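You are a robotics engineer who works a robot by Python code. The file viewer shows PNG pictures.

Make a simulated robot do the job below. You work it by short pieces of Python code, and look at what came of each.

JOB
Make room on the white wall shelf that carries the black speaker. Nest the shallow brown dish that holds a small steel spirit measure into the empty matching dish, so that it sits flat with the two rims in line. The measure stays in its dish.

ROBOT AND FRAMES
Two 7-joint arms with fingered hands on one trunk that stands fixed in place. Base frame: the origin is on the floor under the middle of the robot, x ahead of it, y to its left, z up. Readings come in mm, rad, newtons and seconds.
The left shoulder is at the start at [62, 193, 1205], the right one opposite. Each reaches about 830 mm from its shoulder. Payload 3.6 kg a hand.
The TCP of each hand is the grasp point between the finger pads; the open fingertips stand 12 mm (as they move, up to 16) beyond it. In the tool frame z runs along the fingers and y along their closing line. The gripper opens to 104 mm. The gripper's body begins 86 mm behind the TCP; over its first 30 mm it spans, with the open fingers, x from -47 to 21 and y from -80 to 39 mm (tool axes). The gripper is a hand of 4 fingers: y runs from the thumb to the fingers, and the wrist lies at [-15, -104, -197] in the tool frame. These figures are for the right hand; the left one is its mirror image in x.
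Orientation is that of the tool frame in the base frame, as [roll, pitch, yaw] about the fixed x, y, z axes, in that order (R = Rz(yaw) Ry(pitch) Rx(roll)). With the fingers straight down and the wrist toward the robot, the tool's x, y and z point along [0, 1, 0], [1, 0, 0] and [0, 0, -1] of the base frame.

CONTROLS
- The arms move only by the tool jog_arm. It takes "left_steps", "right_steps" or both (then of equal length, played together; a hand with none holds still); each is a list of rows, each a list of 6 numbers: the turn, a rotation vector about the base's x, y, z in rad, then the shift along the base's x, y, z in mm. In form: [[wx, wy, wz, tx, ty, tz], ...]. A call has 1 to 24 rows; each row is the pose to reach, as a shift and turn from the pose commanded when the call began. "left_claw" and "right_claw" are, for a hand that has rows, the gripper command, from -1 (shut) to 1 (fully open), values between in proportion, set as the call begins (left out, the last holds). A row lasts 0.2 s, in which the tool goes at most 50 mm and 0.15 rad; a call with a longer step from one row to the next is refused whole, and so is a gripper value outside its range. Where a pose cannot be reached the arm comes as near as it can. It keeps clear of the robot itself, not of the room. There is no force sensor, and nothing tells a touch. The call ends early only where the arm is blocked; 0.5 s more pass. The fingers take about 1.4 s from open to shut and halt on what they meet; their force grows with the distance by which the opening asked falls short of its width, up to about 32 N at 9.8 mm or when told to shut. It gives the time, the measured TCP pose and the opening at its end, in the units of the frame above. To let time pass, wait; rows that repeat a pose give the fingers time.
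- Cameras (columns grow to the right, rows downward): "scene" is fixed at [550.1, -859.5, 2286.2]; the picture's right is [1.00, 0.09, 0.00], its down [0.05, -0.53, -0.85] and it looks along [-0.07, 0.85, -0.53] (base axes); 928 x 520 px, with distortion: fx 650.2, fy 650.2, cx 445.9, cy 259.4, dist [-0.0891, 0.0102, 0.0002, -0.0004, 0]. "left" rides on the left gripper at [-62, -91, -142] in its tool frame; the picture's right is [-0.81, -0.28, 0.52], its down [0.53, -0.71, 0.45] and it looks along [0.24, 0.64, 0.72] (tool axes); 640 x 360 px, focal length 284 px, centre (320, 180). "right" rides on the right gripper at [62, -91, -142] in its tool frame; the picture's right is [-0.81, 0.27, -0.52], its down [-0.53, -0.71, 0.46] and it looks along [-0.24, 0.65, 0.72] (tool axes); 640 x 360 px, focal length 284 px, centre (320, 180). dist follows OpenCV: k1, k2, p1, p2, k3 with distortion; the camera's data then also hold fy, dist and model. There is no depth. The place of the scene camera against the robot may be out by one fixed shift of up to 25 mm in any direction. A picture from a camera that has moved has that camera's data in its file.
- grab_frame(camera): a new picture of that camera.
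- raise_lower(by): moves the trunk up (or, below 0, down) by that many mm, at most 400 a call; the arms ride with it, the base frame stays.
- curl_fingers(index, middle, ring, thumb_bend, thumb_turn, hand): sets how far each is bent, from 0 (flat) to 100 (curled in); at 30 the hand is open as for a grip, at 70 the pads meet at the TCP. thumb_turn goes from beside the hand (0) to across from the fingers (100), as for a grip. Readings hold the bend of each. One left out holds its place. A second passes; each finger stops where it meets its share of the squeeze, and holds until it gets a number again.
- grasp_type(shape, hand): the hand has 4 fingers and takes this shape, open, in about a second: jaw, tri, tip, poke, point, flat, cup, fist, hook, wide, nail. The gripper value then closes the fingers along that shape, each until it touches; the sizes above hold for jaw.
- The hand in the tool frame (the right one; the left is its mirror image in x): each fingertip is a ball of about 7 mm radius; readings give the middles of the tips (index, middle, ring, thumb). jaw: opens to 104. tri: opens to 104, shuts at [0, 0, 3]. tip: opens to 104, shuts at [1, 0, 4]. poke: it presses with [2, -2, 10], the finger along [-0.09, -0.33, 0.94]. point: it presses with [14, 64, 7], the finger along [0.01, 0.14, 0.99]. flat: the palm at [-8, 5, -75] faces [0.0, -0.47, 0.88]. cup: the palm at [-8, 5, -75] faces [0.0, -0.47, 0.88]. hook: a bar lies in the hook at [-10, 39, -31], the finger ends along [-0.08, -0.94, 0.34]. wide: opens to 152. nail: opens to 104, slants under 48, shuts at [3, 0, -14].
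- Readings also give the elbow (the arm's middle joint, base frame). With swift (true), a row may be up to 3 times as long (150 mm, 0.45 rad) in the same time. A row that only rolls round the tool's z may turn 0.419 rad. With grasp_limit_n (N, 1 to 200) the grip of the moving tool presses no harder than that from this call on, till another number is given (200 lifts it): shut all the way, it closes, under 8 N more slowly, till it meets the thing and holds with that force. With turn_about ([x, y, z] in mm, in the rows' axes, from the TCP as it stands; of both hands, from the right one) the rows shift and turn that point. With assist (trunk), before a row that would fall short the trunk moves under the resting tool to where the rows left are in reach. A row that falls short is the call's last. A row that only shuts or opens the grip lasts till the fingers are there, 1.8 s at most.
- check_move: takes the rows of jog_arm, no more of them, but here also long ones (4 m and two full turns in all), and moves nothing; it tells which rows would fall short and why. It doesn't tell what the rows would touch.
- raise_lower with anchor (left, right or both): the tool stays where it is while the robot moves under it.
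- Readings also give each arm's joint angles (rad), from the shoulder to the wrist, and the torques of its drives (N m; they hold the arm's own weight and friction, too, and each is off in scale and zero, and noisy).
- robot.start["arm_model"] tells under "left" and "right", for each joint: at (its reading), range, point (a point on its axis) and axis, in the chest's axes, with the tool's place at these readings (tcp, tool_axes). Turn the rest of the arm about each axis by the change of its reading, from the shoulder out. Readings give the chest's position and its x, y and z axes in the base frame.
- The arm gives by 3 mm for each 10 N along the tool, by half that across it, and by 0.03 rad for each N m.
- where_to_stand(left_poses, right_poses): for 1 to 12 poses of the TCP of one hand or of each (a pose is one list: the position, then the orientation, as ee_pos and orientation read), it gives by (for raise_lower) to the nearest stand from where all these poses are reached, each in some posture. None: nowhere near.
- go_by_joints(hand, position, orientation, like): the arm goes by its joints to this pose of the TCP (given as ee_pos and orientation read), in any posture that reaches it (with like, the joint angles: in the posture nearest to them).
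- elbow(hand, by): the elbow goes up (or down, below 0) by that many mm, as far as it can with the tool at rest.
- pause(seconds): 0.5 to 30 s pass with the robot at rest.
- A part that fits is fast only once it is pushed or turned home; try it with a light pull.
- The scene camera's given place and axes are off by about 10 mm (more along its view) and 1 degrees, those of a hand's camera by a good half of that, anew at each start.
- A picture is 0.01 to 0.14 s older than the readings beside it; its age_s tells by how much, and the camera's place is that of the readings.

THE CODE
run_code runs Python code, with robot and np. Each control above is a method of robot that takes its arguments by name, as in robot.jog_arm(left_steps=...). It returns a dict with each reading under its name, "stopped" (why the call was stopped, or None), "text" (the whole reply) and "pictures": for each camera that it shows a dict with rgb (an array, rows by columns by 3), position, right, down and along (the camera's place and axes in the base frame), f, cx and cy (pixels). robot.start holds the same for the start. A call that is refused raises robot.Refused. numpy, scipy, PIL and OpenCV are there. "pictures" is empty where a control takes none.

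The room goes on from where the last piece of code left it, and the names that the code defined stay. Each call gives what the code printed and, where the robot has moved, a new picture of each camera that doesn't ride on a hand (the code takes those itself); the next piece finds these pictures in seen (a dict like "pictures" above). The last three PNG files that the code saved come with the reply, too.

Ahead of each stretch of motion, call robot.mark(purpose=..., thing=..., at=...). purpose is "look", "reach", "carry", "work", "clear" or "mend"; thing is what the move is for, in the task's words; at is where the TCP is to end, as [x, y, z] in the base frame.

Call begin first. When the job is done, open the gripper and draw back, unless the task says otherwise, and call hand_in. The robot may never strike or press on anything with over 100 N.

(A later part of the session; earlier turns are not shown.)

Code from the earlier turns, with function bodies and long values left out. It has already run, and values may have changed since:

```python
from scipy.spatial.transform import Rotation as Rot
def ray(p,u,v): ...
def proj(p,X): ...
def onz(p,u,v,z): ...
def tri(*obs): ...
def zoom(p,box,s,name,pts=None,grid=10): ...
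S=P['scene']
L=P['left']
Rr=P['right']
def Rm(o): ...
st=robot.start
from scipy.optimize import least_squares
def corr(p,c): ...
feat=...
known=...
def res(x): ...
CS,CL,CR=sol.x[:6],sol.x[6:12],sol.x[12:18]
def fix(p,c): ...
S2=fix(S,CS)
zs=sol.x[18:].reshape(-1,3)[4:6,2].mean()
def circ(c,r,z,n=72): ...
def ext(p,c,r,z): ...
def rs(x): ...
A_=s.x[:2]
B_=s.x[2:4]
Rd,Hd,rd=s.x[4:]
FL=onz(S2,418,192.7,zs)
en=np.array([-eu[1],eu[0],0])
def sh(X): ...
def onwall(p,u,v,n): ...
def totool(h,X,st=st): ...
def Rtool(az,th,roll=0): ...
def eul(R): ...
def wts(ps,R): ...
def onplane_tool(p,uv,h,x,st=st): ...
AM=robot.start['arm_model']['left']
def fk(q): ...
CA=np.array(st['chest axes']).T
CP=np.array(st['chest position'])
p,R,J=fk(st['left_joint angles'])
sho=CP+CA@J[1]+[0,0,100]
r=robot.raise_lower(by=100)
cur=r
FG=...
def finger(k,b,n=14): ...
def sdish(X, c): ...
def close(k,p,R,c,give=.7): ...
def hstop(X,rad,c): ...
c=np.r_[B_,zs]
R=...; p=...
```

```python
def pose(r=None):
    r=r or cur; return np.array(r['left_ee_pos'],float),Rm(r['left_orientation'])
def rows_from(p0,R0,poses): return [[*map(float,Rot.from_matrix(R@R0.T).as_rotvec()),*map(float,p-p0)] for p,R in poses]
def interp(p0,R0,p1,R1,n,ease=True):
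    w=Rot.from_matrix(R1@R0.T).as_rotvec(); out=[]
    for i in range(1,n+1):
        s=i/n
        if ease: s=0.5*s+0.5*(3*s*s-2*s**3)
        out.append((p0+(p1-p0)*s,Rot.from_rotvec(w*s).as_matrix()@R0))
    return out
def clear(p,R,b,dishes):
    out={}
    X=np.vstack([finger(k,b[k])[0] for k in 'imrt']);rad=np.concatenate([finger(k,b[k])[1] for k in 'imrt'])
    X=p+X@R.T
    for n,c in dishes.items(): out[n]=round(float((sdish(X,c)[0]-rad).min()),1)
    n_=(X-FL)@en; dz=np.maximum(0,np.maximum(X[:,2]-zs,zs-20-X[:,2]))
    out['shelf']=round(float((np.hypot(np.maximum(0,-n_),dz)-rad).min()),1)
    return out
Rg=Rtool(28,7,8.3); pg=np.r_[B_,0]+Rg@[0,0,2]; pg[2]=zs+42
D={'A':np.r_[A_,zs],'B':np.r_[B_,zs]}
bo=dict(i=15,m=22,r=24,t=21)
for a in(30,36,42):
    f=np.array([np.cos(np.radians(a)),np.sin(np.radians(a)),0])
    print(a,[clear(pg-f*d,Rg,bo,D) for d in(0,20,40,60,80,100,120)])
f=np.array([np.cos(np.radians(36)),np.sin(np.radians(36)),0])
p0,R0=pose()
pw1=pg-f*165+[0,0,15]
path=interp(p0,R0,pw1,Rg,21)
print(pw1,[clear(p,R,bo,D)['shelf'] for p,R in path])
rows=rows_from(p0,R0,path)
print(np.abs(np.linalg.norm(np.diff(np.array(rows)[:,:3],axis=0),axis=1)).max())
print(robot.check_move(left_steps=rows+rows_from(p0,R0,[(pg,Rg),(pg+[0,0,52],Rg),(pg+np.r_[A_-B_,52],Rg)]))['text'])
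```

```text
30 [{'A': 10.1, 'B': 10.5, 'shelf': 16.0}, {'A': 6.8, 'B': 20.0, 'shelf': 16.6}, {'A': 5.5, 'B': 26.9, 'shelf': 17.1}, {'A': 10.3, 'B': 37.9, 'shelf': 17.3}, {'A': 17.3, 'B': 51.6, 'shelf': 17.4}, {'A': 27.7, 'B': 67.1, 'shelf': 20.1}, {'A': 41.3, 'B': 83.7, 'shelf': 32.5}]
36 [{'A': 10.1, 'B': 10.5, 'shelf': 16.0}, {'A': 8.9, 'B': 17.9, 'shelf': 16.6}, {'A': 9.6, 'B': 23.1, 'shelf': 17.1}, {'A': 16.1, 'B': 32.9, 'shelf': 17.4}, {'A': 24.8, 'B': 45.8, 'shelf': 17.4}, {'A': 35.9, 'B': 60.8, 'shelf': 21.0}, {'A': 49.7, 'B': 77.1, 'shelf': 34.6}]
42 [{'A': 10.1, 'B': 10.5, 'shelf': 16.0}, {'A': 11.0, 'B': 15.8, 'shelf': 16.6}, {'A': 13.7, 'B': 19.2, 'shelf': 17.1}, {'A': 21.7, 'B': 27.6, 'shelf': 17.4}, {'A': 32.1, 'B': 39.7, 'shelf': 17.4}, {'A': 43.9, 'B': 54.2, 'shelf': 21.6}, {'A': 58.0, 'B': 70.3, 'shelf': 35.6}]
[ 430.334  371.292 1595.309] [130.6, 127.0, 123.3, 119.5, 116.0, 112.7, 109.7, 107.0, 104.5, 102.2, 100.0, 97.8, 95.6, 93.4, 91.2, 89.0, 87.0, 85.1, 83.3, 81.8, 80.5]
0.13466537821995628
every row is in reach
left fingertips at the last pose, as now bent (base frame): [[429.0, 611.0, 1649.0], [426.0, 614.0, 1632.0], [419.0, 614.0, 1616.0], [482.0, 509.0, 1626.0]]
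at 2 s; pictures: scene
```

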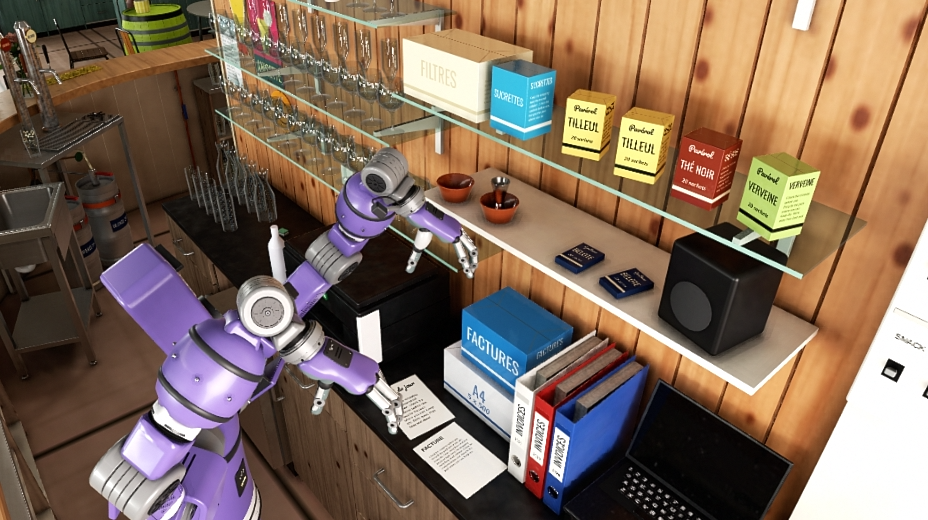

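```python
f=np.array([np.cos(np.radians(39)),np.sin(np.radians(39)),0])
pw1=pg-f*160+[0,0,15]
path=interp(p0,R0,pw1,Rg,20)
robot.mark(purpose="reach",thing="the brown dish that holds the steel spirit measure",at=pg.round().tolist())
cur=robot.jog_arm(left_steps=rows_from(p0,R0,path),left_claw=1)
cmd=(pw1.copy(),Rg.copy())
def rep(r):
    print('stopped',r['stopped'],'t',r['t'])
    for k in r:
        if k.startswith('left_') or k.startswith('chest'): print(k,r[k])
rep(cur)
OBS=[]
def snap():
    a=robot.grab_frame(camera='left');b=robot.grab_frame(camera='scene')
    o=dict(L=a['pictures']['left'],S=b['pictures']['scene'],st=cur); OBS.append(o); return o
o=snap()
Lc=fix(o['L'],CL)
zoom(o['L'],(0,0,640,360),2,'l.png',grid=20,pts=np.vstack([proj(Lc,circ(c,r,z,36)) for c in(A_,B_) for r,z in((Rd,zs+Hd),(rd,zs))]))
```

```text
stopped None t 6.4
left_ee_pos [436.4, 368.0, 1596.5]
left_orientation [2.244, 1.38, 2.746]
left_gripper_width 104.0
left_shape jaw
left_bend [30.0, 30.0, 30.0, 30.0, 97.0]
left_fingertips [[-6.2, 58.0, 2.6], [10.5, 59.2, 3.8], [28.1, 59.7, 0.2], [-0.8, -58.8, 2.3]]
left_joint angles [2.836, 0.744, -2.155, 1.815, 0.766, -2.016, 2.817]
left_joint torques [10.83, -4.15, 4.55, -3.61, -0.81, 0.28, -0.08]
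left_elbow [112.9, 385.8, 1536.4]
chest position [-20.3, -0.5, 1317.6]
chest axes [[0.9942, 0.0, -0.1077], [0.0, 1.0, -0.0001], [0.1077, 0.0001, 0.9942]]
at 6 s; pictures: scene, l.png
```

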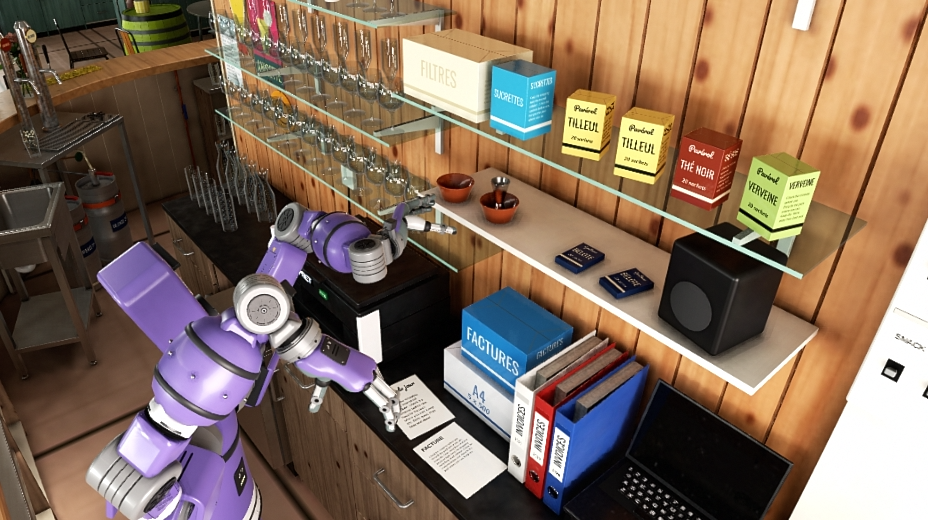

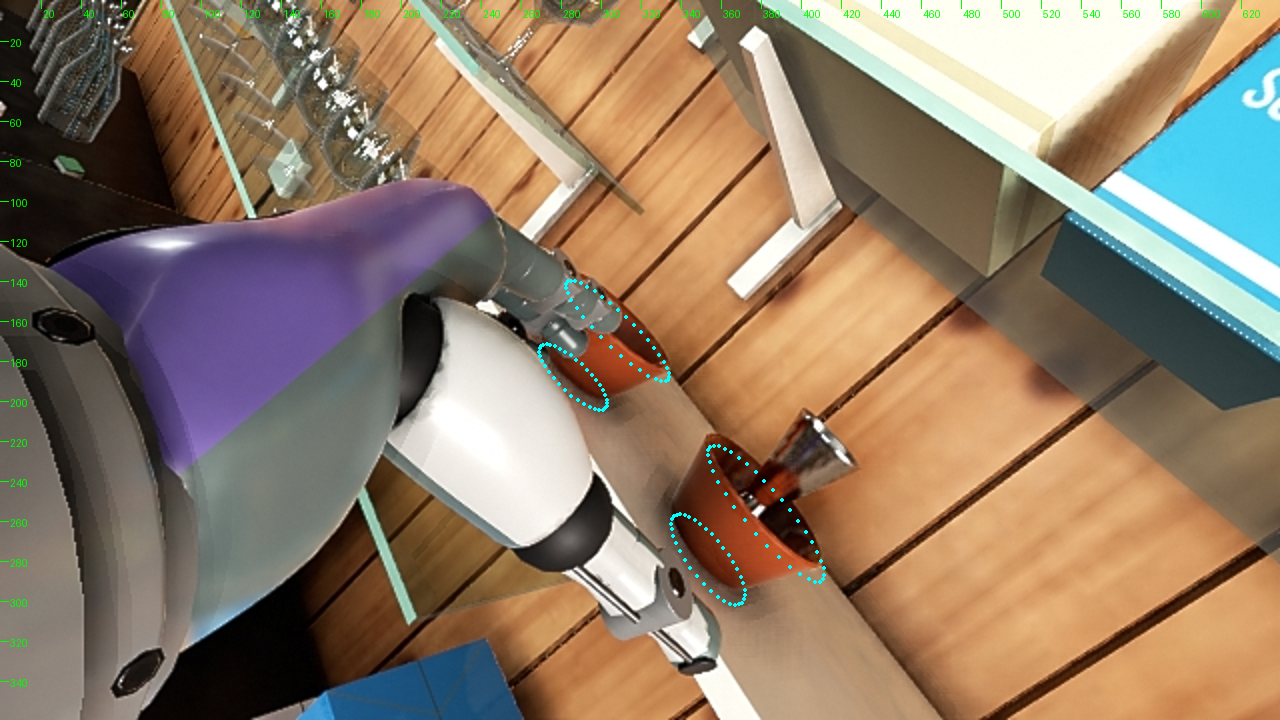

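```python
cur=robot.curl_fingers(index=17,middle=22,ring=24,thumb_bend=21,hand='left')
rep(cur)
o=snap()
print({k:finger(k,b)[0][-1] for k,b in dict(i=17,m=22,r=24,t=21).items()})
p,R=pose();print(p-cmd[0],Rot.from_matrix(R@cmd[1].T).as_rotvec())
zoom(o['L'],(320,195,450,310),10,'l.png',grid=5)
zoom(o['L'],(250,120,350,215),10,'a.png',grid=5)
zoom(o['S'],(350,160,530,290),7,'r.png',grid=10)
```

```text
stopped None t 7.3
left_ee_pos [435.9, 368.0, 1596.7]
left_orientation [2.244, 1.38, 2.746]
left_gripper_width 127.8
left_shape fingers
left_bend [17.0, 22.0, 24.0, 25.0, 97.0]
left_fingertips [[-8.2, 76.5, -6.4], [11.5, 71.7, 2.2], [29.1, 69.2, -2.0], [1.1, -67.2, -1.4]]
left_joint angles [2.836, 0.745, -2.154, 1.815, 0.766, -2.016, 2.815]
left_joint torques [10.31, -4.46, 4.25, -3.7, -0.84, 0.3, -0.06]
left_elbow [112.9, 385.8, 1536.4]
chest position [-20.7, -0.6, 1317.7]
chest axes [[0.9942, 0.0, -0.1073], [0.0, 1.0, 0.0], [0.1073, 0.0, 0.9942]]
{'i': array([-6.2  , 72.484, -3.45 ]), 'm': array([10.5  , 69.177,  0.648]), 'r': array([28.1  , 66.983, -2.427]), 't': array([ -0.8  , -69.875,  -2.272])}
[-3.579  0.415  1.391] [ 0.005 -0.     0.004]
at 7 s; pictures: scene, l.png, a.png, r.png
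```

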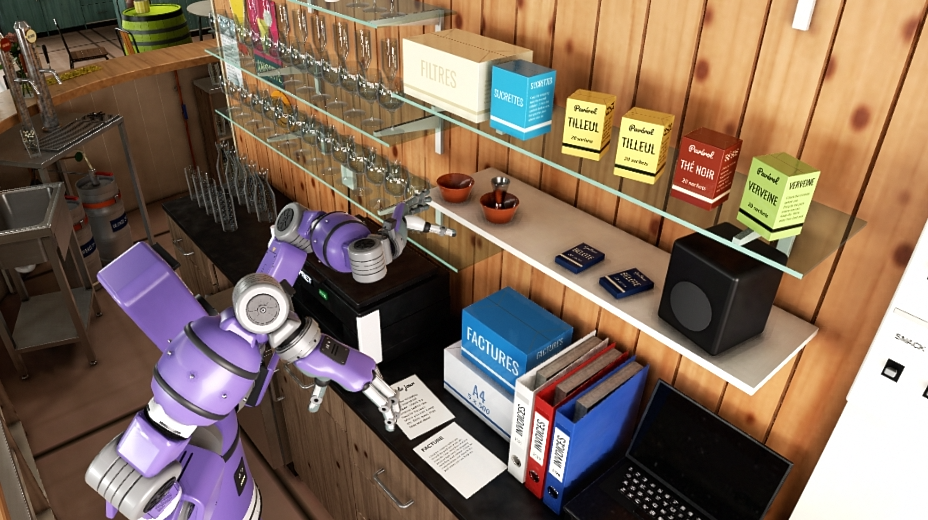

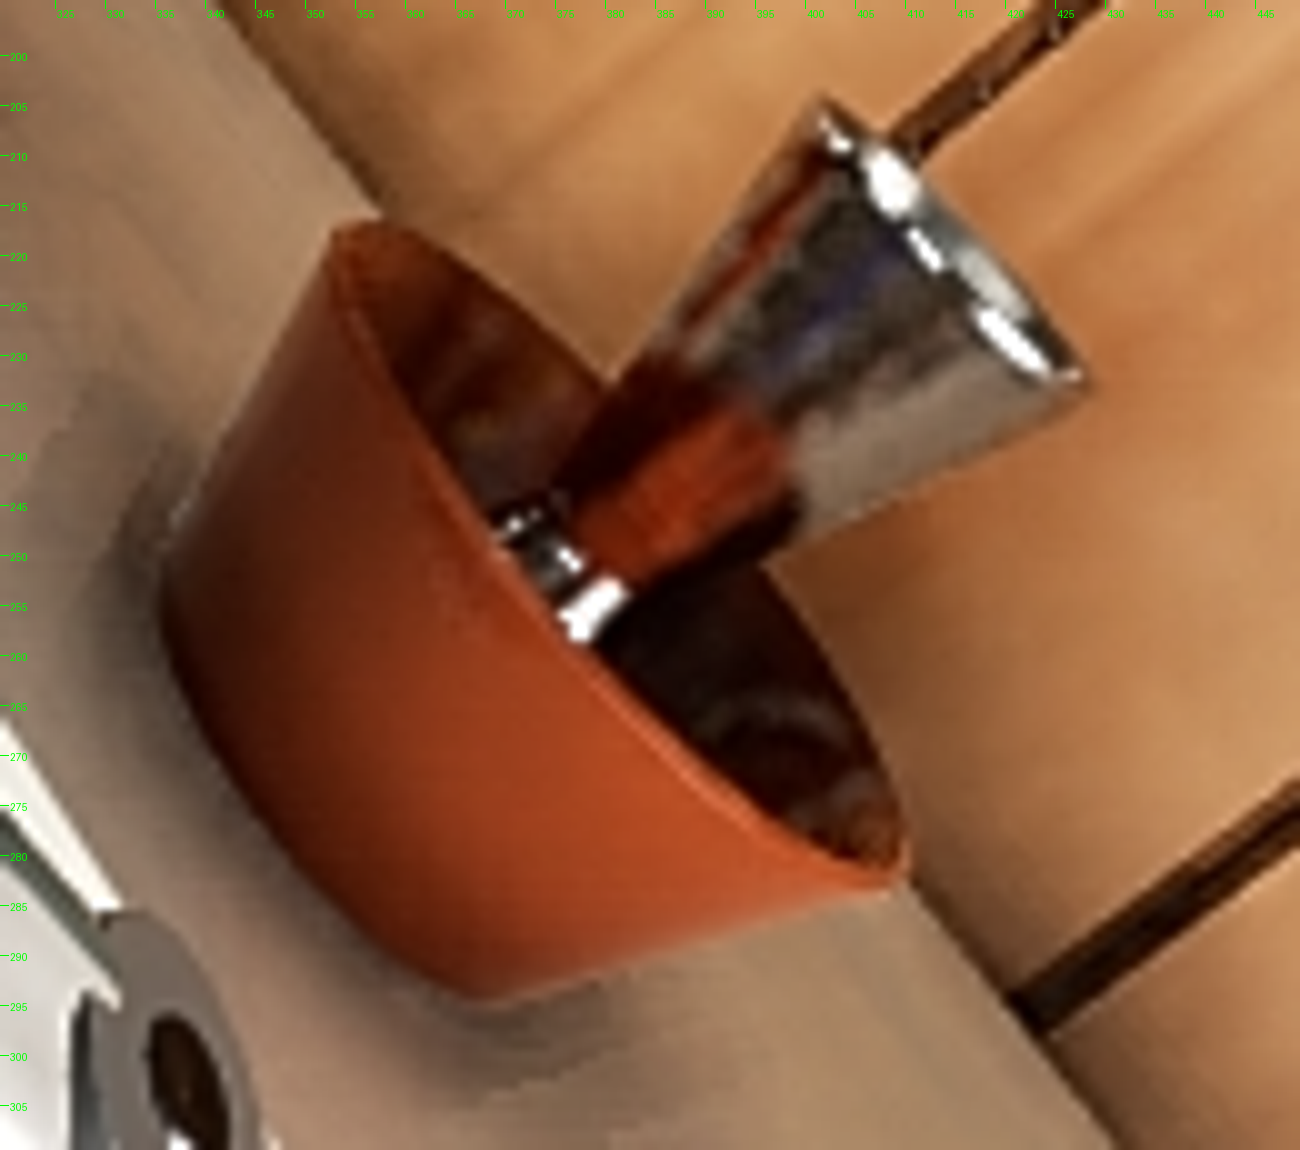

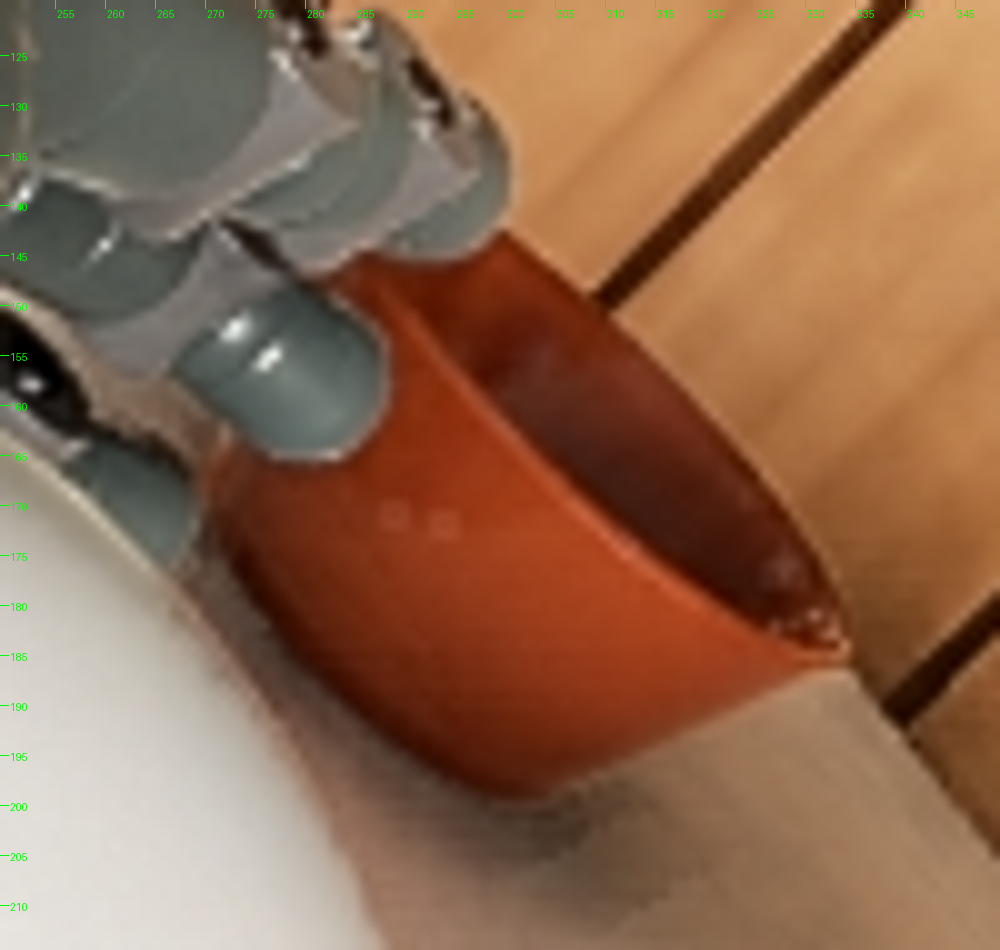

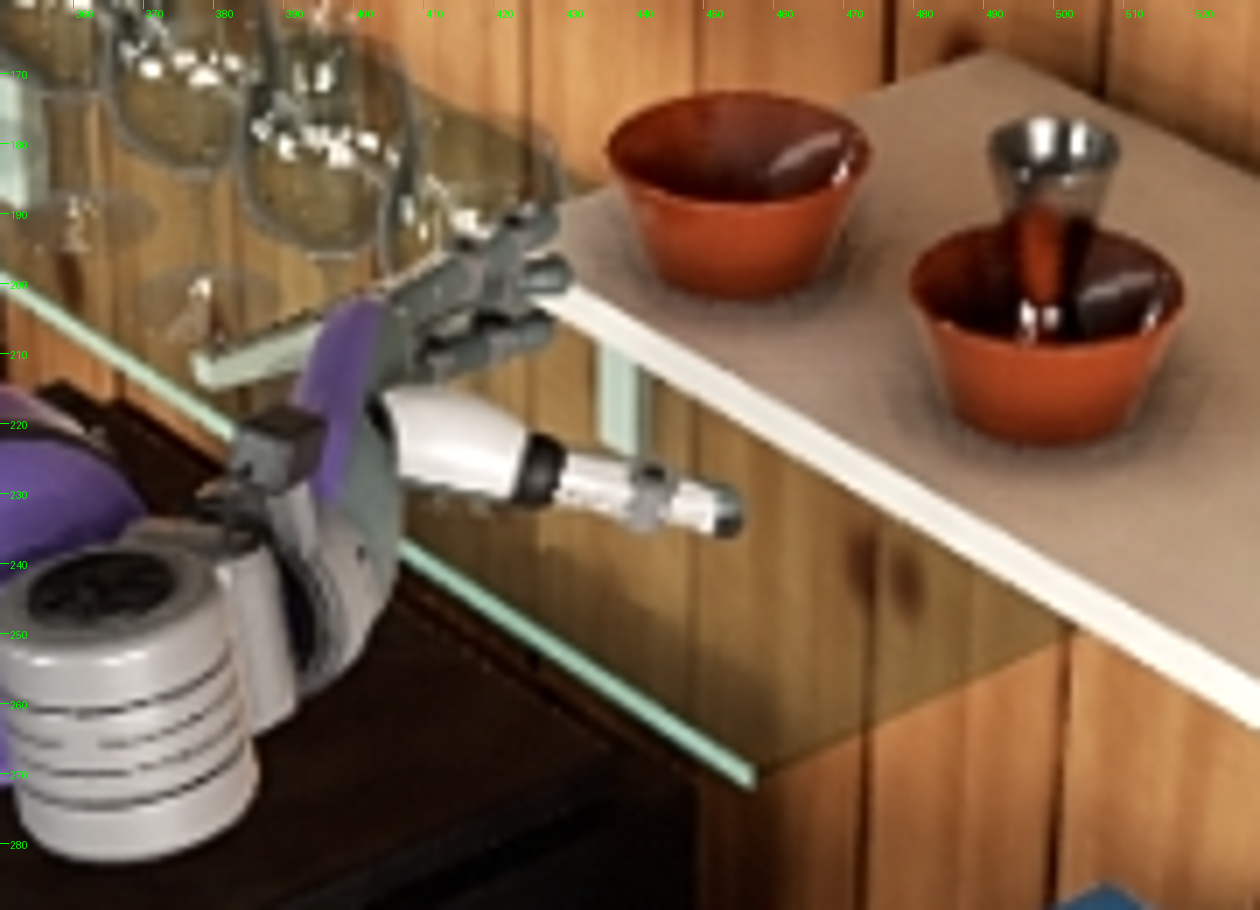

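```python
from scipy.spatial import ConvexHull
from scipy.ndimage import map_coordinates, gaussian_filter
def dishpts(c,g,tilt=None,n=120):
    R_,H_,r_=g
    X=np.vstack([circ((0,0),R_,H_-.7,n),circ((0,0),R_-.7,H_,n),circ((0,0),r_,0.0,n)])
    if tilt is not None: X=(X-[0,0,H_])@Rot.from_rotvec([tilt[0],tilt[1],0]).as_matrix().T+[0,0,H_]
    return X+c
def sil(cam,c,g,tilt=None):
    q=proj(cam,dishpts(c,g,tilt)); h=ConvexHull(q); return q[h.vertices],h.equations
def sdist(cam,c,g,pts,tilt=None):
    _,E=sil(cam,c,g,tilt); return (pts@E[:,:2].T+E[:,2]).max(1)
def edges(cam,c,g,keep,rng=3,step=2.5,tilt=None):
    V,E=sil(cam,c,g,tilt); V=np.vstack([V,V[:1]]); s=np.r_[0,np.cumsum(np.linalg.norm(np.diff(V,axis=0),axis=1))]
    ss=np.arange(0,s[-1],step); Q=np.c_[np.interp(ss,s,V[:,0]),np.interp(ss,s,V[:,1])]
    img=cam['rgb'].astype(float); out=[]
    for q in Q:
        if not keep(*q): continue
        n=E[np.argmax(E[:,:2]@q+E[:,2]),:2]; t=np.arange(-rng,rng+.01,.1); tg=np.array([-n[1],n[0]])
        pr=0
        for k in(-.7,0,.7):
            W=q+t[:,None]*n+k*tg; pr=pr+map_coordinates(img[...,1],[W[:,1],W[:,0]],order=1)
        gr=np.gradient(gaussian_filter(pr,5)); i=np.argmax(gr)
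        if 3<i<len(t)-4 and gr[i]>1.5: out.append(q+t[i]*n)
    return np.array(out)
o=OBS[-1]
def tipsW(s_,h='left'): return np.array(s_[h+'_ee_pos'])+np.array(s_[h+'_fingertips'])@Rm(s_[h+'_orientation']).T
# rough manual start
manB=np.array([(356.5,216.3),(361.5,217.7),(371.5,224.5),(379.5,232.3),(396.5,252),(404.5,264.5),(409.5,275.5),(410.5,280.5),(409,283.3),(353,218),(349.5,224.5),(339.5,242.5),(389.5,288.3),(375.5,292.5),(335.5,254.5),(339.5,266.5),(349.5,281.3),(359.5,290.5),(367.5,294.3)])
manA=np.array([(300.5,142.8),(309.5,150),(319.5,161),(329.5,174),(334.3,183),(334,186),(319.5,192),(309.5,196.7),(301.5,199.3),(289.5,194.3),(279.5,185.3),(272.5,175.5)])
g=np.array([Rd,Hd,rd]); Lc=fix(o['L'],CL)
sB=least_squares(lambda x:sdist(Lc,x,g,manB),np.r_[B_,zs]);sA=least_squares(lambda x:sdist(Lc,x,g,manA),np.r_[A_,zs])
print(sB.x,sB.fun,sA.x,sA.fun)
eB=edges(Lc,sB.x,g,lambda u,v:not(378<u<398 and 230<v<254 and u-v>140),2)
eA=edges(Lc,sA.x,g,lambda u,v:(u>301 or v>172),2)
S2=fix(o['S'],CS)
eSA=edges(S2,np.r_[A_,zs],g,lambda u,v:True,1.5,1.5); eSB=edges(S2,np.r_[B_,zs],g,lambda u,v:not(491<u<508 and v<196),1.5,1.5)
zoom(o['L'],(255,130,435,310),6,'l.png',pts=np.vstack([eA,eB]))
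zoom(o['S'],(405,160,535,235),10,'a.png',pts=np.vstack([eSA,eSB]))
zoom(o['L'],(330,0,640,220),4,'r.png')
```

```text
[ 558.892  472.825 1542.439] [ 0.034  0.107  0.157 -0.203 -0.243 -0.51  -0.492  0.147  0.645  0.146  0.277  0.913  0.122  0.336 -0.383 -0.698 -0.466 -0.387  0.084] [ 454.823  568.039 1540.9  ] [ 0.528  0.56  -0.362 -0.808 -0.172  0.49   0.012  0.232 -0.41  -0.086 -0.048  0.054]
at 7 s; pictures: l.png, a.png, r.png
```

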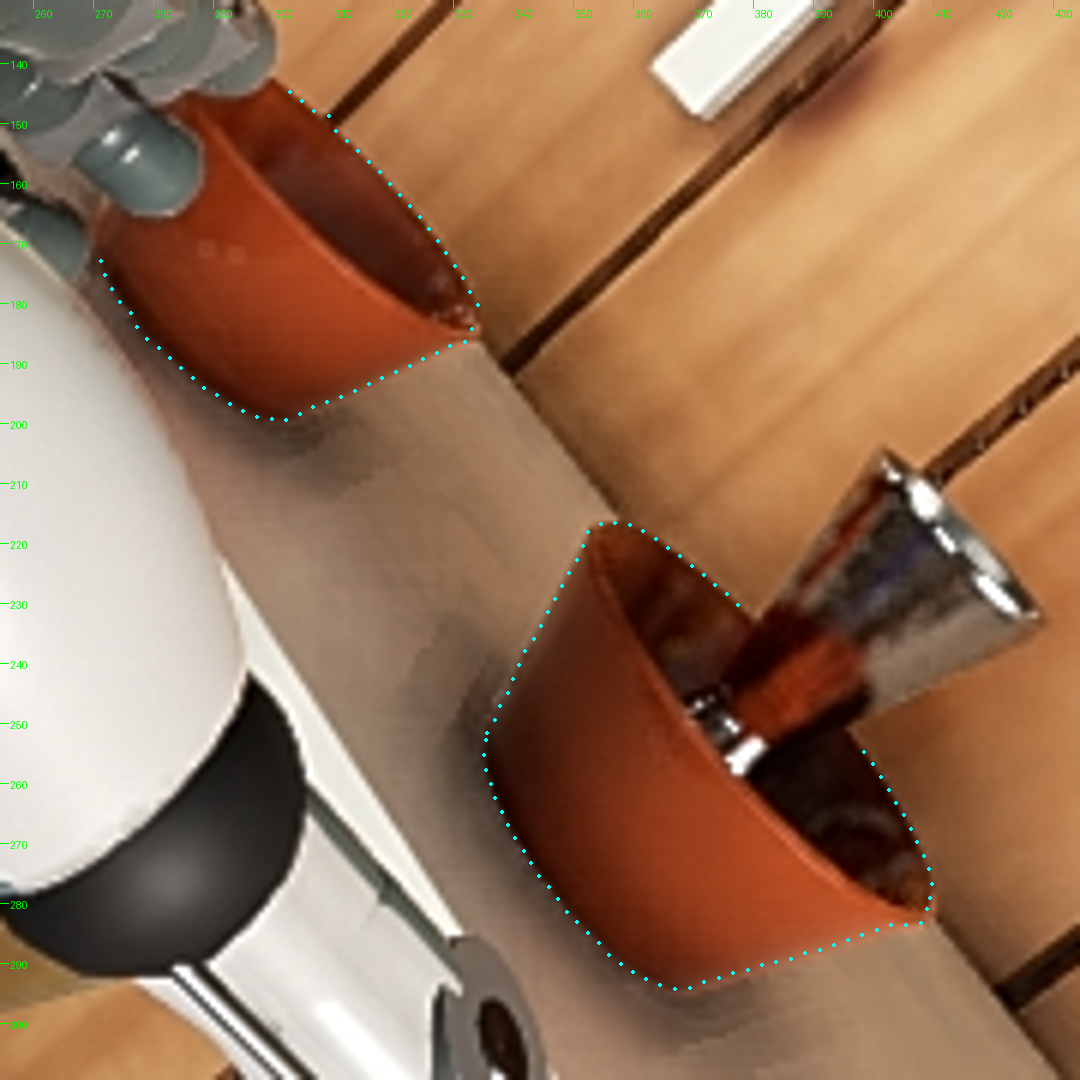

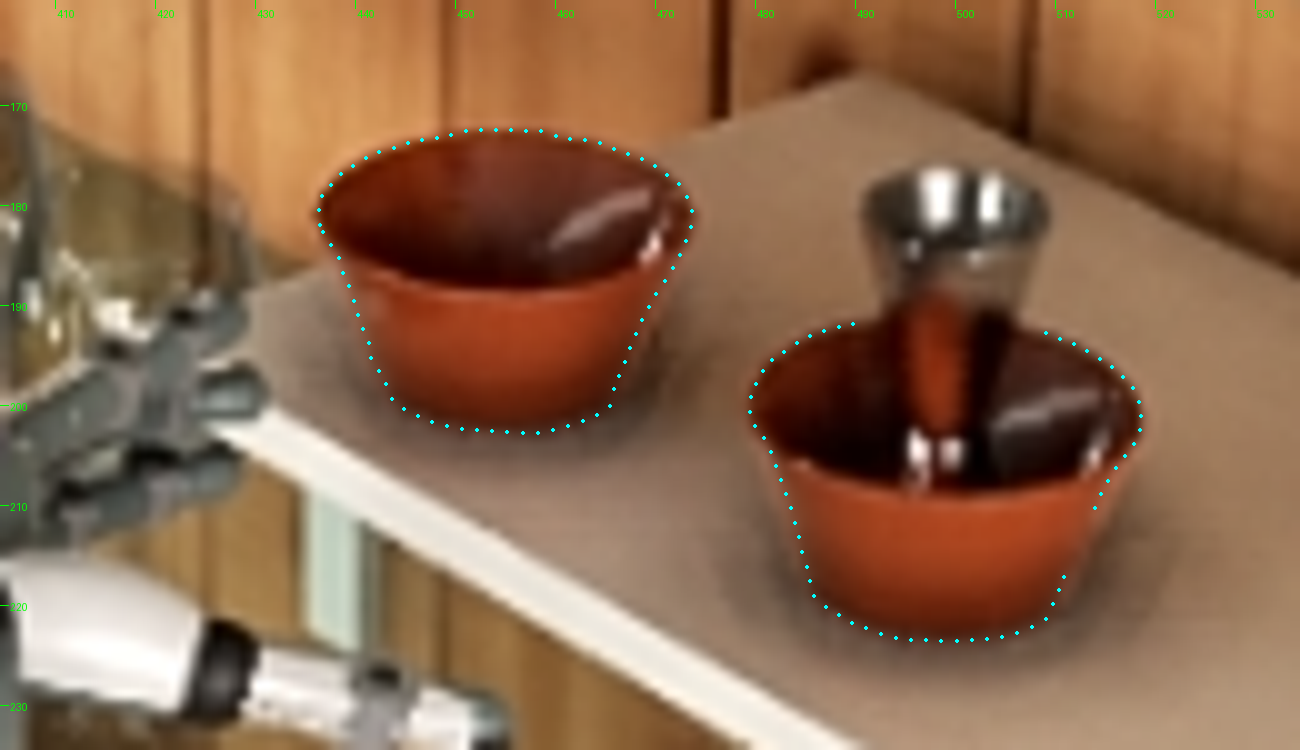

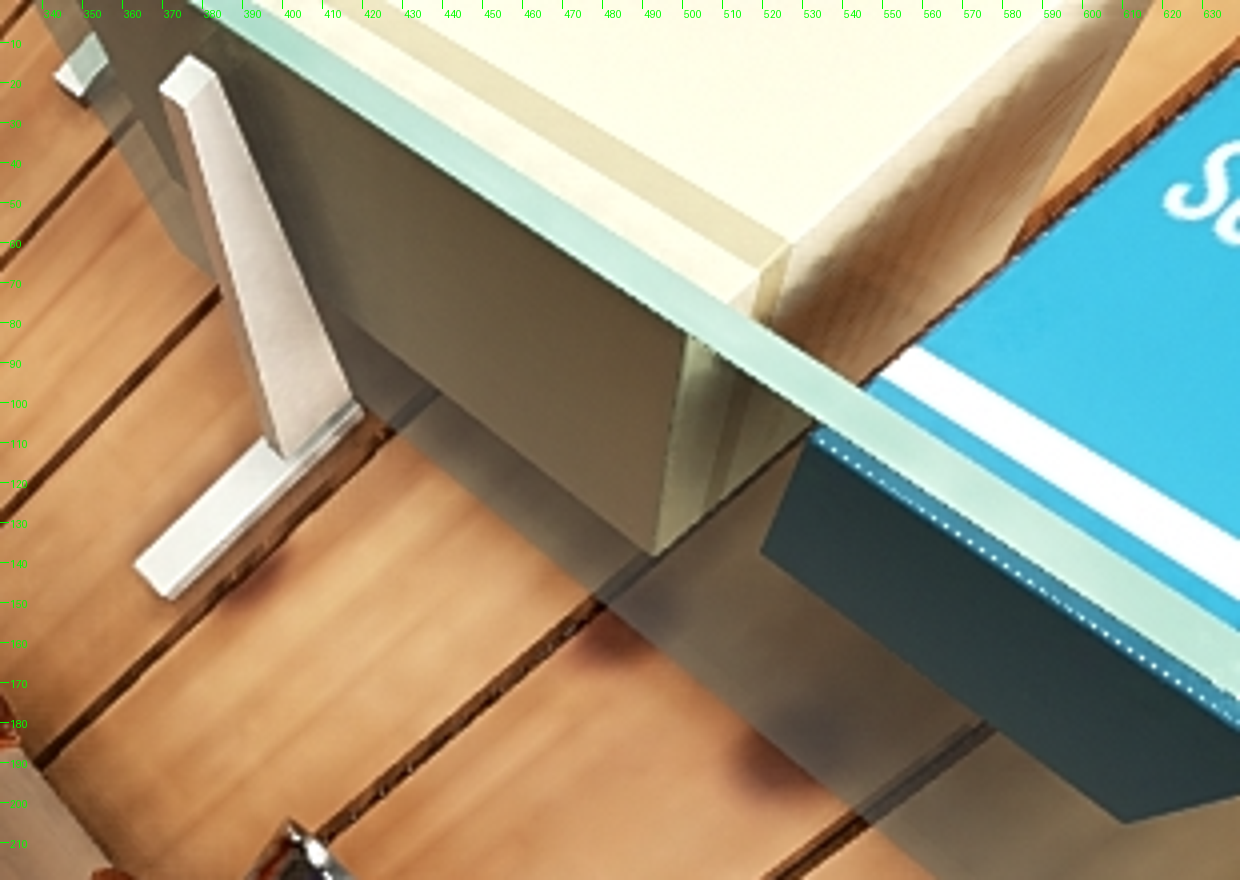

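```python
feat2=[dict(f) for f in feat]
feat2[22]['m']=(243.3,319.3)
feat2+=[dict(s=(457.3,269.5),m=(206.5,309)),dict(s=(489.3,126.3),m=(532,108)),dict(s=(549.7,130.3),m=(611,205)),dict(s=(500,133.7),m=(371,149)),dict(s=(477,110.5),m=(527,60.5))]
T2=tipsW(o['st'])
known2=known+[('s',T2[3],(452.5,232)),('s',T2[1],(428.3,198.7)),('s',T2[2],(425.5,206.5)),('s',T2[0],(425,191.3)),('m',T2[0],(292.5,137.5)),('m',T2[1],(280.3,157.5)),('m',T2[2],(261.3,170))]
M0=o['L']
def cams(x):
    return dict(s=fix(S,x[:6]),l=corr(fix(L,x[6:12]),x[18:24]),r=fix(Rr,x[12:18]),m=corr(fix(M0,x[6:12]),x[24:30]))
C0=cams(np.r_[CS,CL,CR,np.zeros(12)])
X0=np.array([tri(*[(C0[k],*v) for k,v in f.items()])[0] for f in feat2])
def res2(x):
    C=cams(x); a=np.r_[x[30:32],x[34]]; b=np.r_[x[32:34],x[34]]; g=x[35:38]
    X=x[38:].reshape(-1,3);r=[]
    for f,Xi in zip(feat2,X):
        for k,v in f.items(): r+=list((proj(C[k],Xi)[0]-np.array(v))/0.6)
    for k,Xi,v in known2: r+=list((proj(C[k],Xi)[0]-np.array(v))/(0.7 if k=='s' else 1.2))
    r+=list(sdist(C['m'],a,g,eA)/.8)+list(sdist(C['m'],b,g,eB)/.8)+list(sdist(C['s'],a,g,eSA)/.8)+list(sdist(C['s'],b,g,eSB)/.8)
    r+=list(x[:3]/18)+list(x[3:6]/0.015)
    for i in(1,2): r+=list(x[6*i:6*i+3]/5)+list(x[6*i+3:6*i+6]/0.01)
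    for i in(3,4): r+=list(x[6*i:6*i+3]/.7)+list(x[6*i+3:6*i+6]/0.002)
    r+=list((X[:4,2]-X[:4,2].mean())/0.5)+list((X[6:10,2]-X[6:10,2].mean())/0.5)+list((X[4:6,2]-x[34])/.7)
    return np.array(r)
sol=least_squares(res2,np.r_[CS,CL,CR,np.zeros(12),A_,B_,zs,g,X0.ravel()],loss='soft_l1',x_scale='jac',max_nfev=25)
x=sol.x;print(x[:30].reshape(5,6));print(x[30:38]);print(np.round(sol.fun[120:230],1), np.sqrt((sol.fun**2).mean()))
cov=np.linalg.inv(sol.jac.T@sol.jac);print(np.sqrt(np.diag(cov))[30:38])
def ik(p,R,q0,st_,w=None):
    CA=np.array(st_['chest axes']).T;CP=np.array(st_['chest position']); lo,hi=np.array(AM['range']).T
    def e(q):
        a,b,_=fk(q); return np.r_[(CP+CA@a-p),300*Rot.from_matrix(CA@b@R.T).as_rotvec(),0.5*(q-q0)]
    s=least_squares(e,np.clip(q0,lo+1e-3,hi-1e-3),bounds=(lo,hi)); return s.x,np.abs(s.fun[:6]).max(),CP+CA@fk(s.x)[2][3]
q=np.array(cur['left_joint angles'])
for p in [pg-f*80,pg,pg+[0,0,52],pg+np.r_[A_-B_,52],pg+np.r_[A_-B_,10],pg+np.r_[A_-B_,10]-f*120]:
    q,e,el=ik(p,Rg,q,cur);print(q,round(e,2),el)
```

```text
[[ 2.386  9.551 12.884 -0.016 -0.    -0.006]
 [ 2.776  3.016 -3.277 -0.017 -0.003  0.006]
 [-0.754 -0.446  0.497  0.003  0.    -0.001]
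 [ 1.074 -0.941  0.523  0.     0.001  0.   ]
 [-0.844  1.269 -0.639 -0.001 -0.001  0.   ]]
[ 452.4    562.901  559.997  473.066 1537.428   44.941   43.996   30.05 ]
[ 0.7  1.   0.4 -0.2  0.5 -0.5  0.   0.1  0.1 -0.1 -0.2 -0.4 -0.4  0.4 -0.2  0.5 -0.5 -0.1 -0.2  0.4 -0.6 -0.2 -0.8  1.2  0.5 -0.1 -0.6 -0.6  0.   0.3  0.2
  0.3  0.  -0.2  1.2  2.5 -0.  -1.8  0.2  0.1 -0.  -0.1  0.5  0.6  0.2  0.9  0.3 -0.7 -0.4  0.1 -0.1 -0.5  0.4 -0.5  0.6 -1.9 -0.2 -0.5 -0.5 -0.3  0.   1.3
  0.4  0.  -0.4  0.5 -0.   0.8  0.4  0.1  0.5 -0.4 -1.3 -1.8 -0.6  1.  -0.8  0.1 -0.1  0.  -0.1  1.3 -0.1 -0.  -0.  -0.   0.  -0.1 -0.1 -0.1 -0.  -0.1 -0.1
 -0.2 -0.2 -0.1 -0.2  0.4 -1.2  0.6 -0.1  0.1  0.1  0.2  0.2  0.2  0.3  0.2  0.2 -0.1] 0.47821539059957185
[0.765 2.258 0.853 1.941 1.103 0.258 0.341 0.337]
[ 2.711  0.752 -2.217  1.605  0.67  -1.802  2.812] 0.0 [ 139.109  388.112 1515.973]
[ 2.575  0.69  -2.233  1.27   0.635 -1.557  2.765] 0.0 [ 172.486  372.971 1503.763]
[ 2.591  0.603 -2.199  1.072  0.682 -1.489  2.63 ] 0.0 [ 177.987  349.666 1518.967]
[ 2.87   0.989 -2.242  1.44   0.572 -1.517  2.495] 0.0 [  86.53   440.077 1485.954]
[ 2.86   1.073 -2.274  1.579  0.514 -1.56   2.572] 0.0 [  80.472  455.612 1464.247]
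[ 2.967  1.189 -2.104  1.995  0.526 -1.947  2.484] 0.0 [  52.23   472.238 1445.406]
at 7 s; pictures: none, as the robot has not moved
```

```python
xs=sol.x.copy(); CS,CL=xs[:6],xs[6:12]; A_,B_,zs=xs[30:32],xs[32:34],xs[34]; g=xs[35:38]; Rd,Hd,rd=g
S2=fix(S,CS)
FL=onz(S2,418,192.7,zs);FR=onz(S2,753,387.5,zs);eu=(FR-FL)/np.linalg.norm(FR-FL); en=np.array([-eu[1],eu[0],0])
D={'A':np.r_[A_,zs],'B':np.r_[B_,zs]}
pg=np.r_[B_,0]+Rg@[0,0,2]; pg[2]=zs+42
bo=dict(i=13.5,m=19.7,r=22,t=23)
print({k:finger(k,b)[0][-1] for k,b in bo.items()})
for a in(39,44):
    f=np.array([np.cos(np.radians(a)),np.sin(np.radians(a)),0])
    print(a,[clear(pg-f*d,Rg,bo,D) for d in(0,20,40,60,80,100,120)])
f=np.array([np.cos(np.radians(43)),np.sin(np.radians(43)),0])
pw2=pg-f*55+[0,0,5]
path=interp(*cmd,pw2,Rg,8)
print([clear(p,R,bo,D) for p,R in path])
def go(path,**kw):
    global cur,cmd
    cur=robot.jog_arm(left_steps=rows_from(*cmd,path),**kw)
    cmd=(path[-1][0].copy(),path[-1][1].copy())
    p,R=pose(); print('stopped',cur['stopped'],'t',cur['t'],'pos',p,'err',p-cmd[0],Rot.from_matrix(R@cmd[1].T).as_rotvec())
    for k in('left_bend','left_fingertips','left_joint angles','left_joint torques','chest position'): print(k,cur[k])
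robot.mark(purpose="reach",thing="the brown dish that holds the steel spirit measure",at=pg.round().tolist())
go(path,grasp_limit_n=14)
o=snap();Lc=fix(o['L'],CL)
zoom(o['L'],(200,100,480,360),4,'l.png',grid=10,pts=np.vstack([sil(Lc,D['B'],g)[0],sil(Lc,D['A'],g)[0],proj(Lc,tipsW(cur))]))
zoom(o['S'],(390,150,550,260),8,'a.png',grid=5,pts=proj(S2,tipsW(cur)))
```

```text
{'i': array([-6.2  , 76.175, -5.52 ]), 'm': array([10.5  , 71.974, -0.462]), 'r': array([28.1  , 69.359, -3.437]), 't': array([ -0.8  , -67.465,  -1.137])}
39 [{'A': 7.5, 'B': 8.9, 'shelf': 16.0}, {'A': 6.7, 'B': 19.7, 'shelf': 16.7}, {'A': 8.3, 'B': 24.0, 'shelf': 17.4}, {'A': 15.7, 'B': 32.9, 'shelf': 17.7}, {'A': 24.8, 'B': 45.2, 'shelf': 17.8}, {'A': 36.6, 'B': 59.7, 'shelf': 21.4}, {'A': 51.0, 'B': 75.8, 'shelf': 34.8}]
44 [{'A': 7.5, 'B': 8.9, 'shelf': 16.0}, {'A': 8.4, 'B': 18.0, 'shelf': 16.7}, {'A': 11.7, 'B': 20.7, 'shelf': 17.4}, {'A': 20.3, 'B': 28.5, 'shelf': 17.7}, {'A': 30.7, 'B': 40.0, 'shelf': 17.8}, {'A': 43.1, 'B': 54.1, 'shelf': 21.6}, {'A': 57.7, 'B': 69.8, 'shelf': 35.3}]
[{'A': 81.9, 'B': 102.5, 'shelf': 71.0}, {'A': 71.1, 'B': 91.1, 'shelf': 59.6}, {'A': 58.8, 'B': 77.8, 'shelf': 46.8}, {'A': 46.5, 'B': 64.0, 'shelf': 34.9}, {'A': 35.6, 'B': 51.0, 'shelf': 27.1}, {'A': 27.3, 'B': 40.1, 'shelf': 25.0}, {'A': 21.5, 'B': 32.0, 'shelf': 23.7}, {'A': 17.6, 'B': 27.1, 'shelf': 22.6}]
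stopped None t 9.3 pos [ 516.8  436.  1586.2] err [-4.708 -0.519  1.772] [ 0.002 -0.     0.003]
left_bend [16.0, 22.0, 24.0, 21.0, 98.0]
left_fingertips [[-7.8, 76.9, -7.1], [11.5, 71.7, 2.2], [29.1, 69.2, -2.0], [1.1, -67.2, -1.4]]
left_joint angles [2.627, 0.792, -2.065, 1.522, 0.559, -1.787, 2.698]
left_joint torques [13.48, -4.9, 5.03, -2.46, -1.0, 0.41, 0.01]
chest position [-13.7, -0.3, 1313.8]
at 9 s; pictures: scene, l.png, a.png
```

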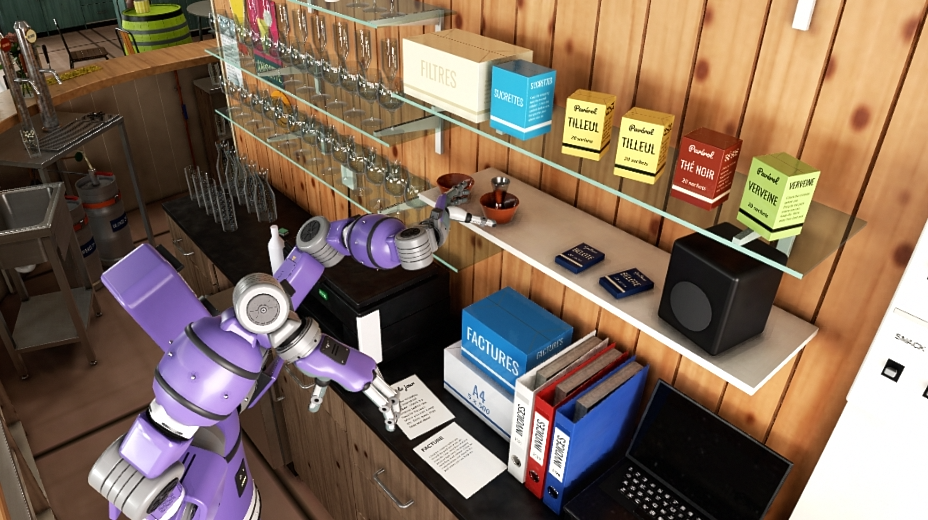

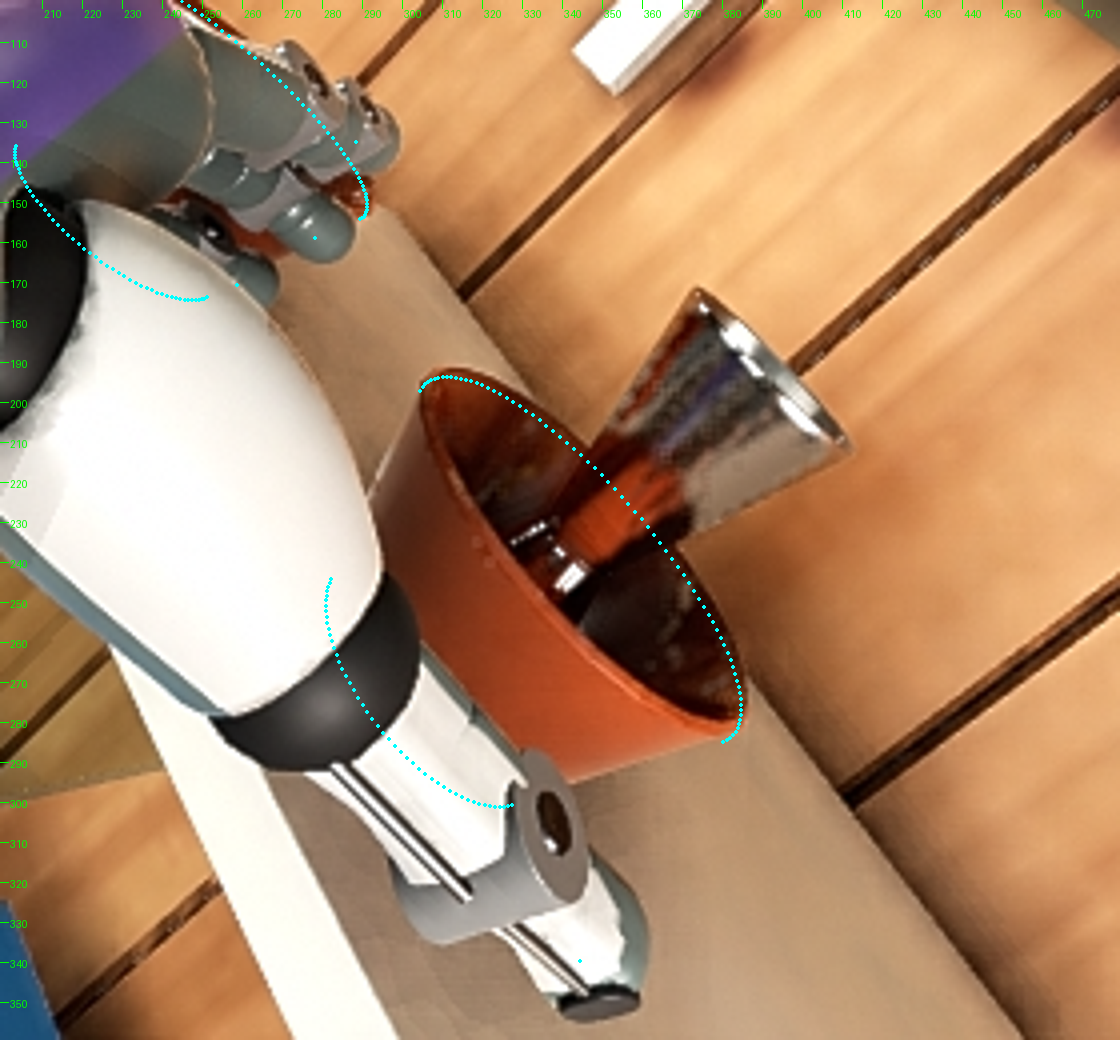

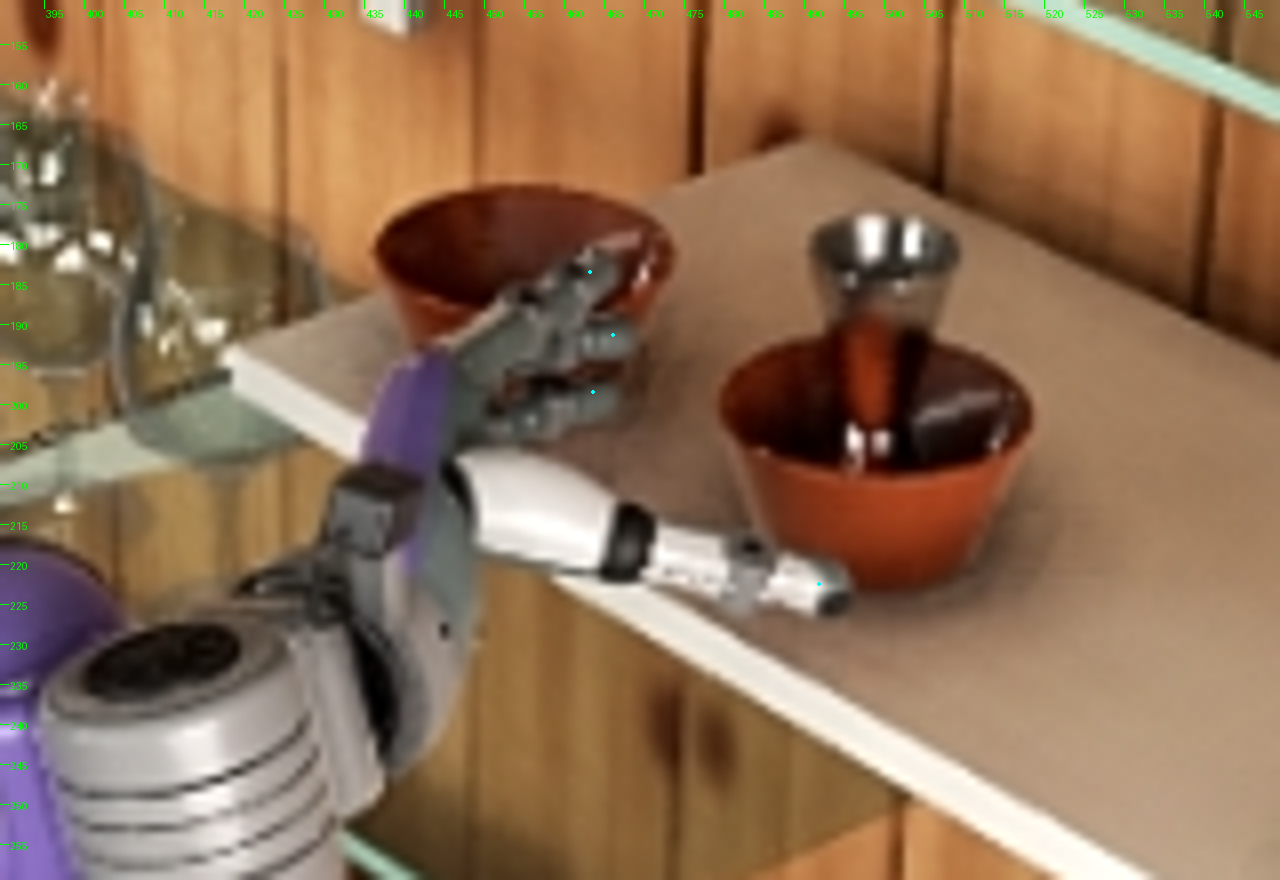

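```python
cmd=(cmd[0]+np.array([-4,-1,2.3]),Rot.from_rotvec([0.003,0,0.001]).as_matrix()@cmd[1])
o3=o; Lc=fix(o3['L'],CL)
keep=lambda u,v: not(343<u<374 and 207<v<240) and (u>345 or v<220)
eB3=edges(Lc,D['B'],g,keep,3.5)
s3=least_squares(lambda x:sdist(Lc,x,g,eB3),D['B'],loss='soft_l1');print(s3.x,np.abs(s3.fun).max())
eB3=edges(Lc,s3.x,g,keep,2)
T3=tipsW(cur)
known3=[('s',T3[3],(492,222.8)),('s',T3[1],(466.3,191.5)),('s',T3[2],(463.7,198.7)),('s',T3[0],(463.5,183.3)),('n',T3[0],(290,135)),('n',T3[1],(279.3,156.7)),('n',T3[2],(260.3,170)),('n',T3[3],(347,337))]
def res3(x):
    r=list(res2(x[6:])); y=x[6:]; C=cams(y); C['n']=corr(fix(o3['L'],y[6:12]),x[:6])
    b=np.r_[y[32:34],y[34]]
    r+=list(sdist(C['n'],b,y[35:38],eB3)/.8)
    for k,Xi,v in known3: r+=list((proj(C[k],Xi)[0]-np.array(v))/(0.7 if k=='s' else 1.5))
    r+=list((proj(C['n'],y[38:].reshape(-1,3)[-2])[0]-np.array([352.3,123]))/.6)
    r+=list(x[:3]/.7)+list(x[3:6]/.002)
    return np.array(r)
sol3=least_squares(res3,np.r_[np.zeros(6),xs],loss='soft_l1',x_scale='jac',max_nfev=25)
y=sol3.x[6:];print(sol3.x[:6]);print(y[:30].reshape(5,6));print(y[30:38]);print(np.round(sol3.fun[-70:],1))
zoom(o3['L'],(230,110,420,360),5,'l.png',pts=eB3)
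```

```text
[ 559.895  474.185 1539.697] 1.6523572604407377
[-0.347  0.55  -0.281 -0.    -0.001  0.   ]
[[ 1.609 10.522 12.84  -0.015  0.    -0.007]
 [ 2.422  3.871 -3.353 -0.017 -0.004  0.005]
 [-0.687 -0.189  0.55   0.004 -0.    -0.   ]
 [ 1.641 -1.538  0.498  0.     0.001  0.   ]
 [-0.319  0.287 -0.208 -0.    -0.    -0.   ]]
[ 452.138  563.327  559.777  473.702 1537.689   44.981   44.088   29.934]
[-0.2 -0.1  0.2 -0.1 -0.2  0.  -0.1 -0.1  0.2  0.4  0.1  0.4  0.   0.1 -0.1  0.1  0.1  0.   0.2  0.2  0.5  0.2 -0.1 -0.1 -0.4 -0.   0.1 -0.2 -0.   1.1  0.9
  0.7  0.  -1.4 -0.5 -0.2 -0.1  0.2 -0.1 -0.2 -0.3 -0.4 -0.4 -0.1 -0.1 -0.1 -0.1 -0.1 -0.   0.2 -0.1 -0.  -0.2  0.5  0.2 -1.1  0.4  0.5  0.2 -0.6 -0.2 -0.3
 -0.4 -1.6 -0.5  0.8 -0.4 -0.2 -0.6  0.2]
at 9 s; pictures: l.png
```

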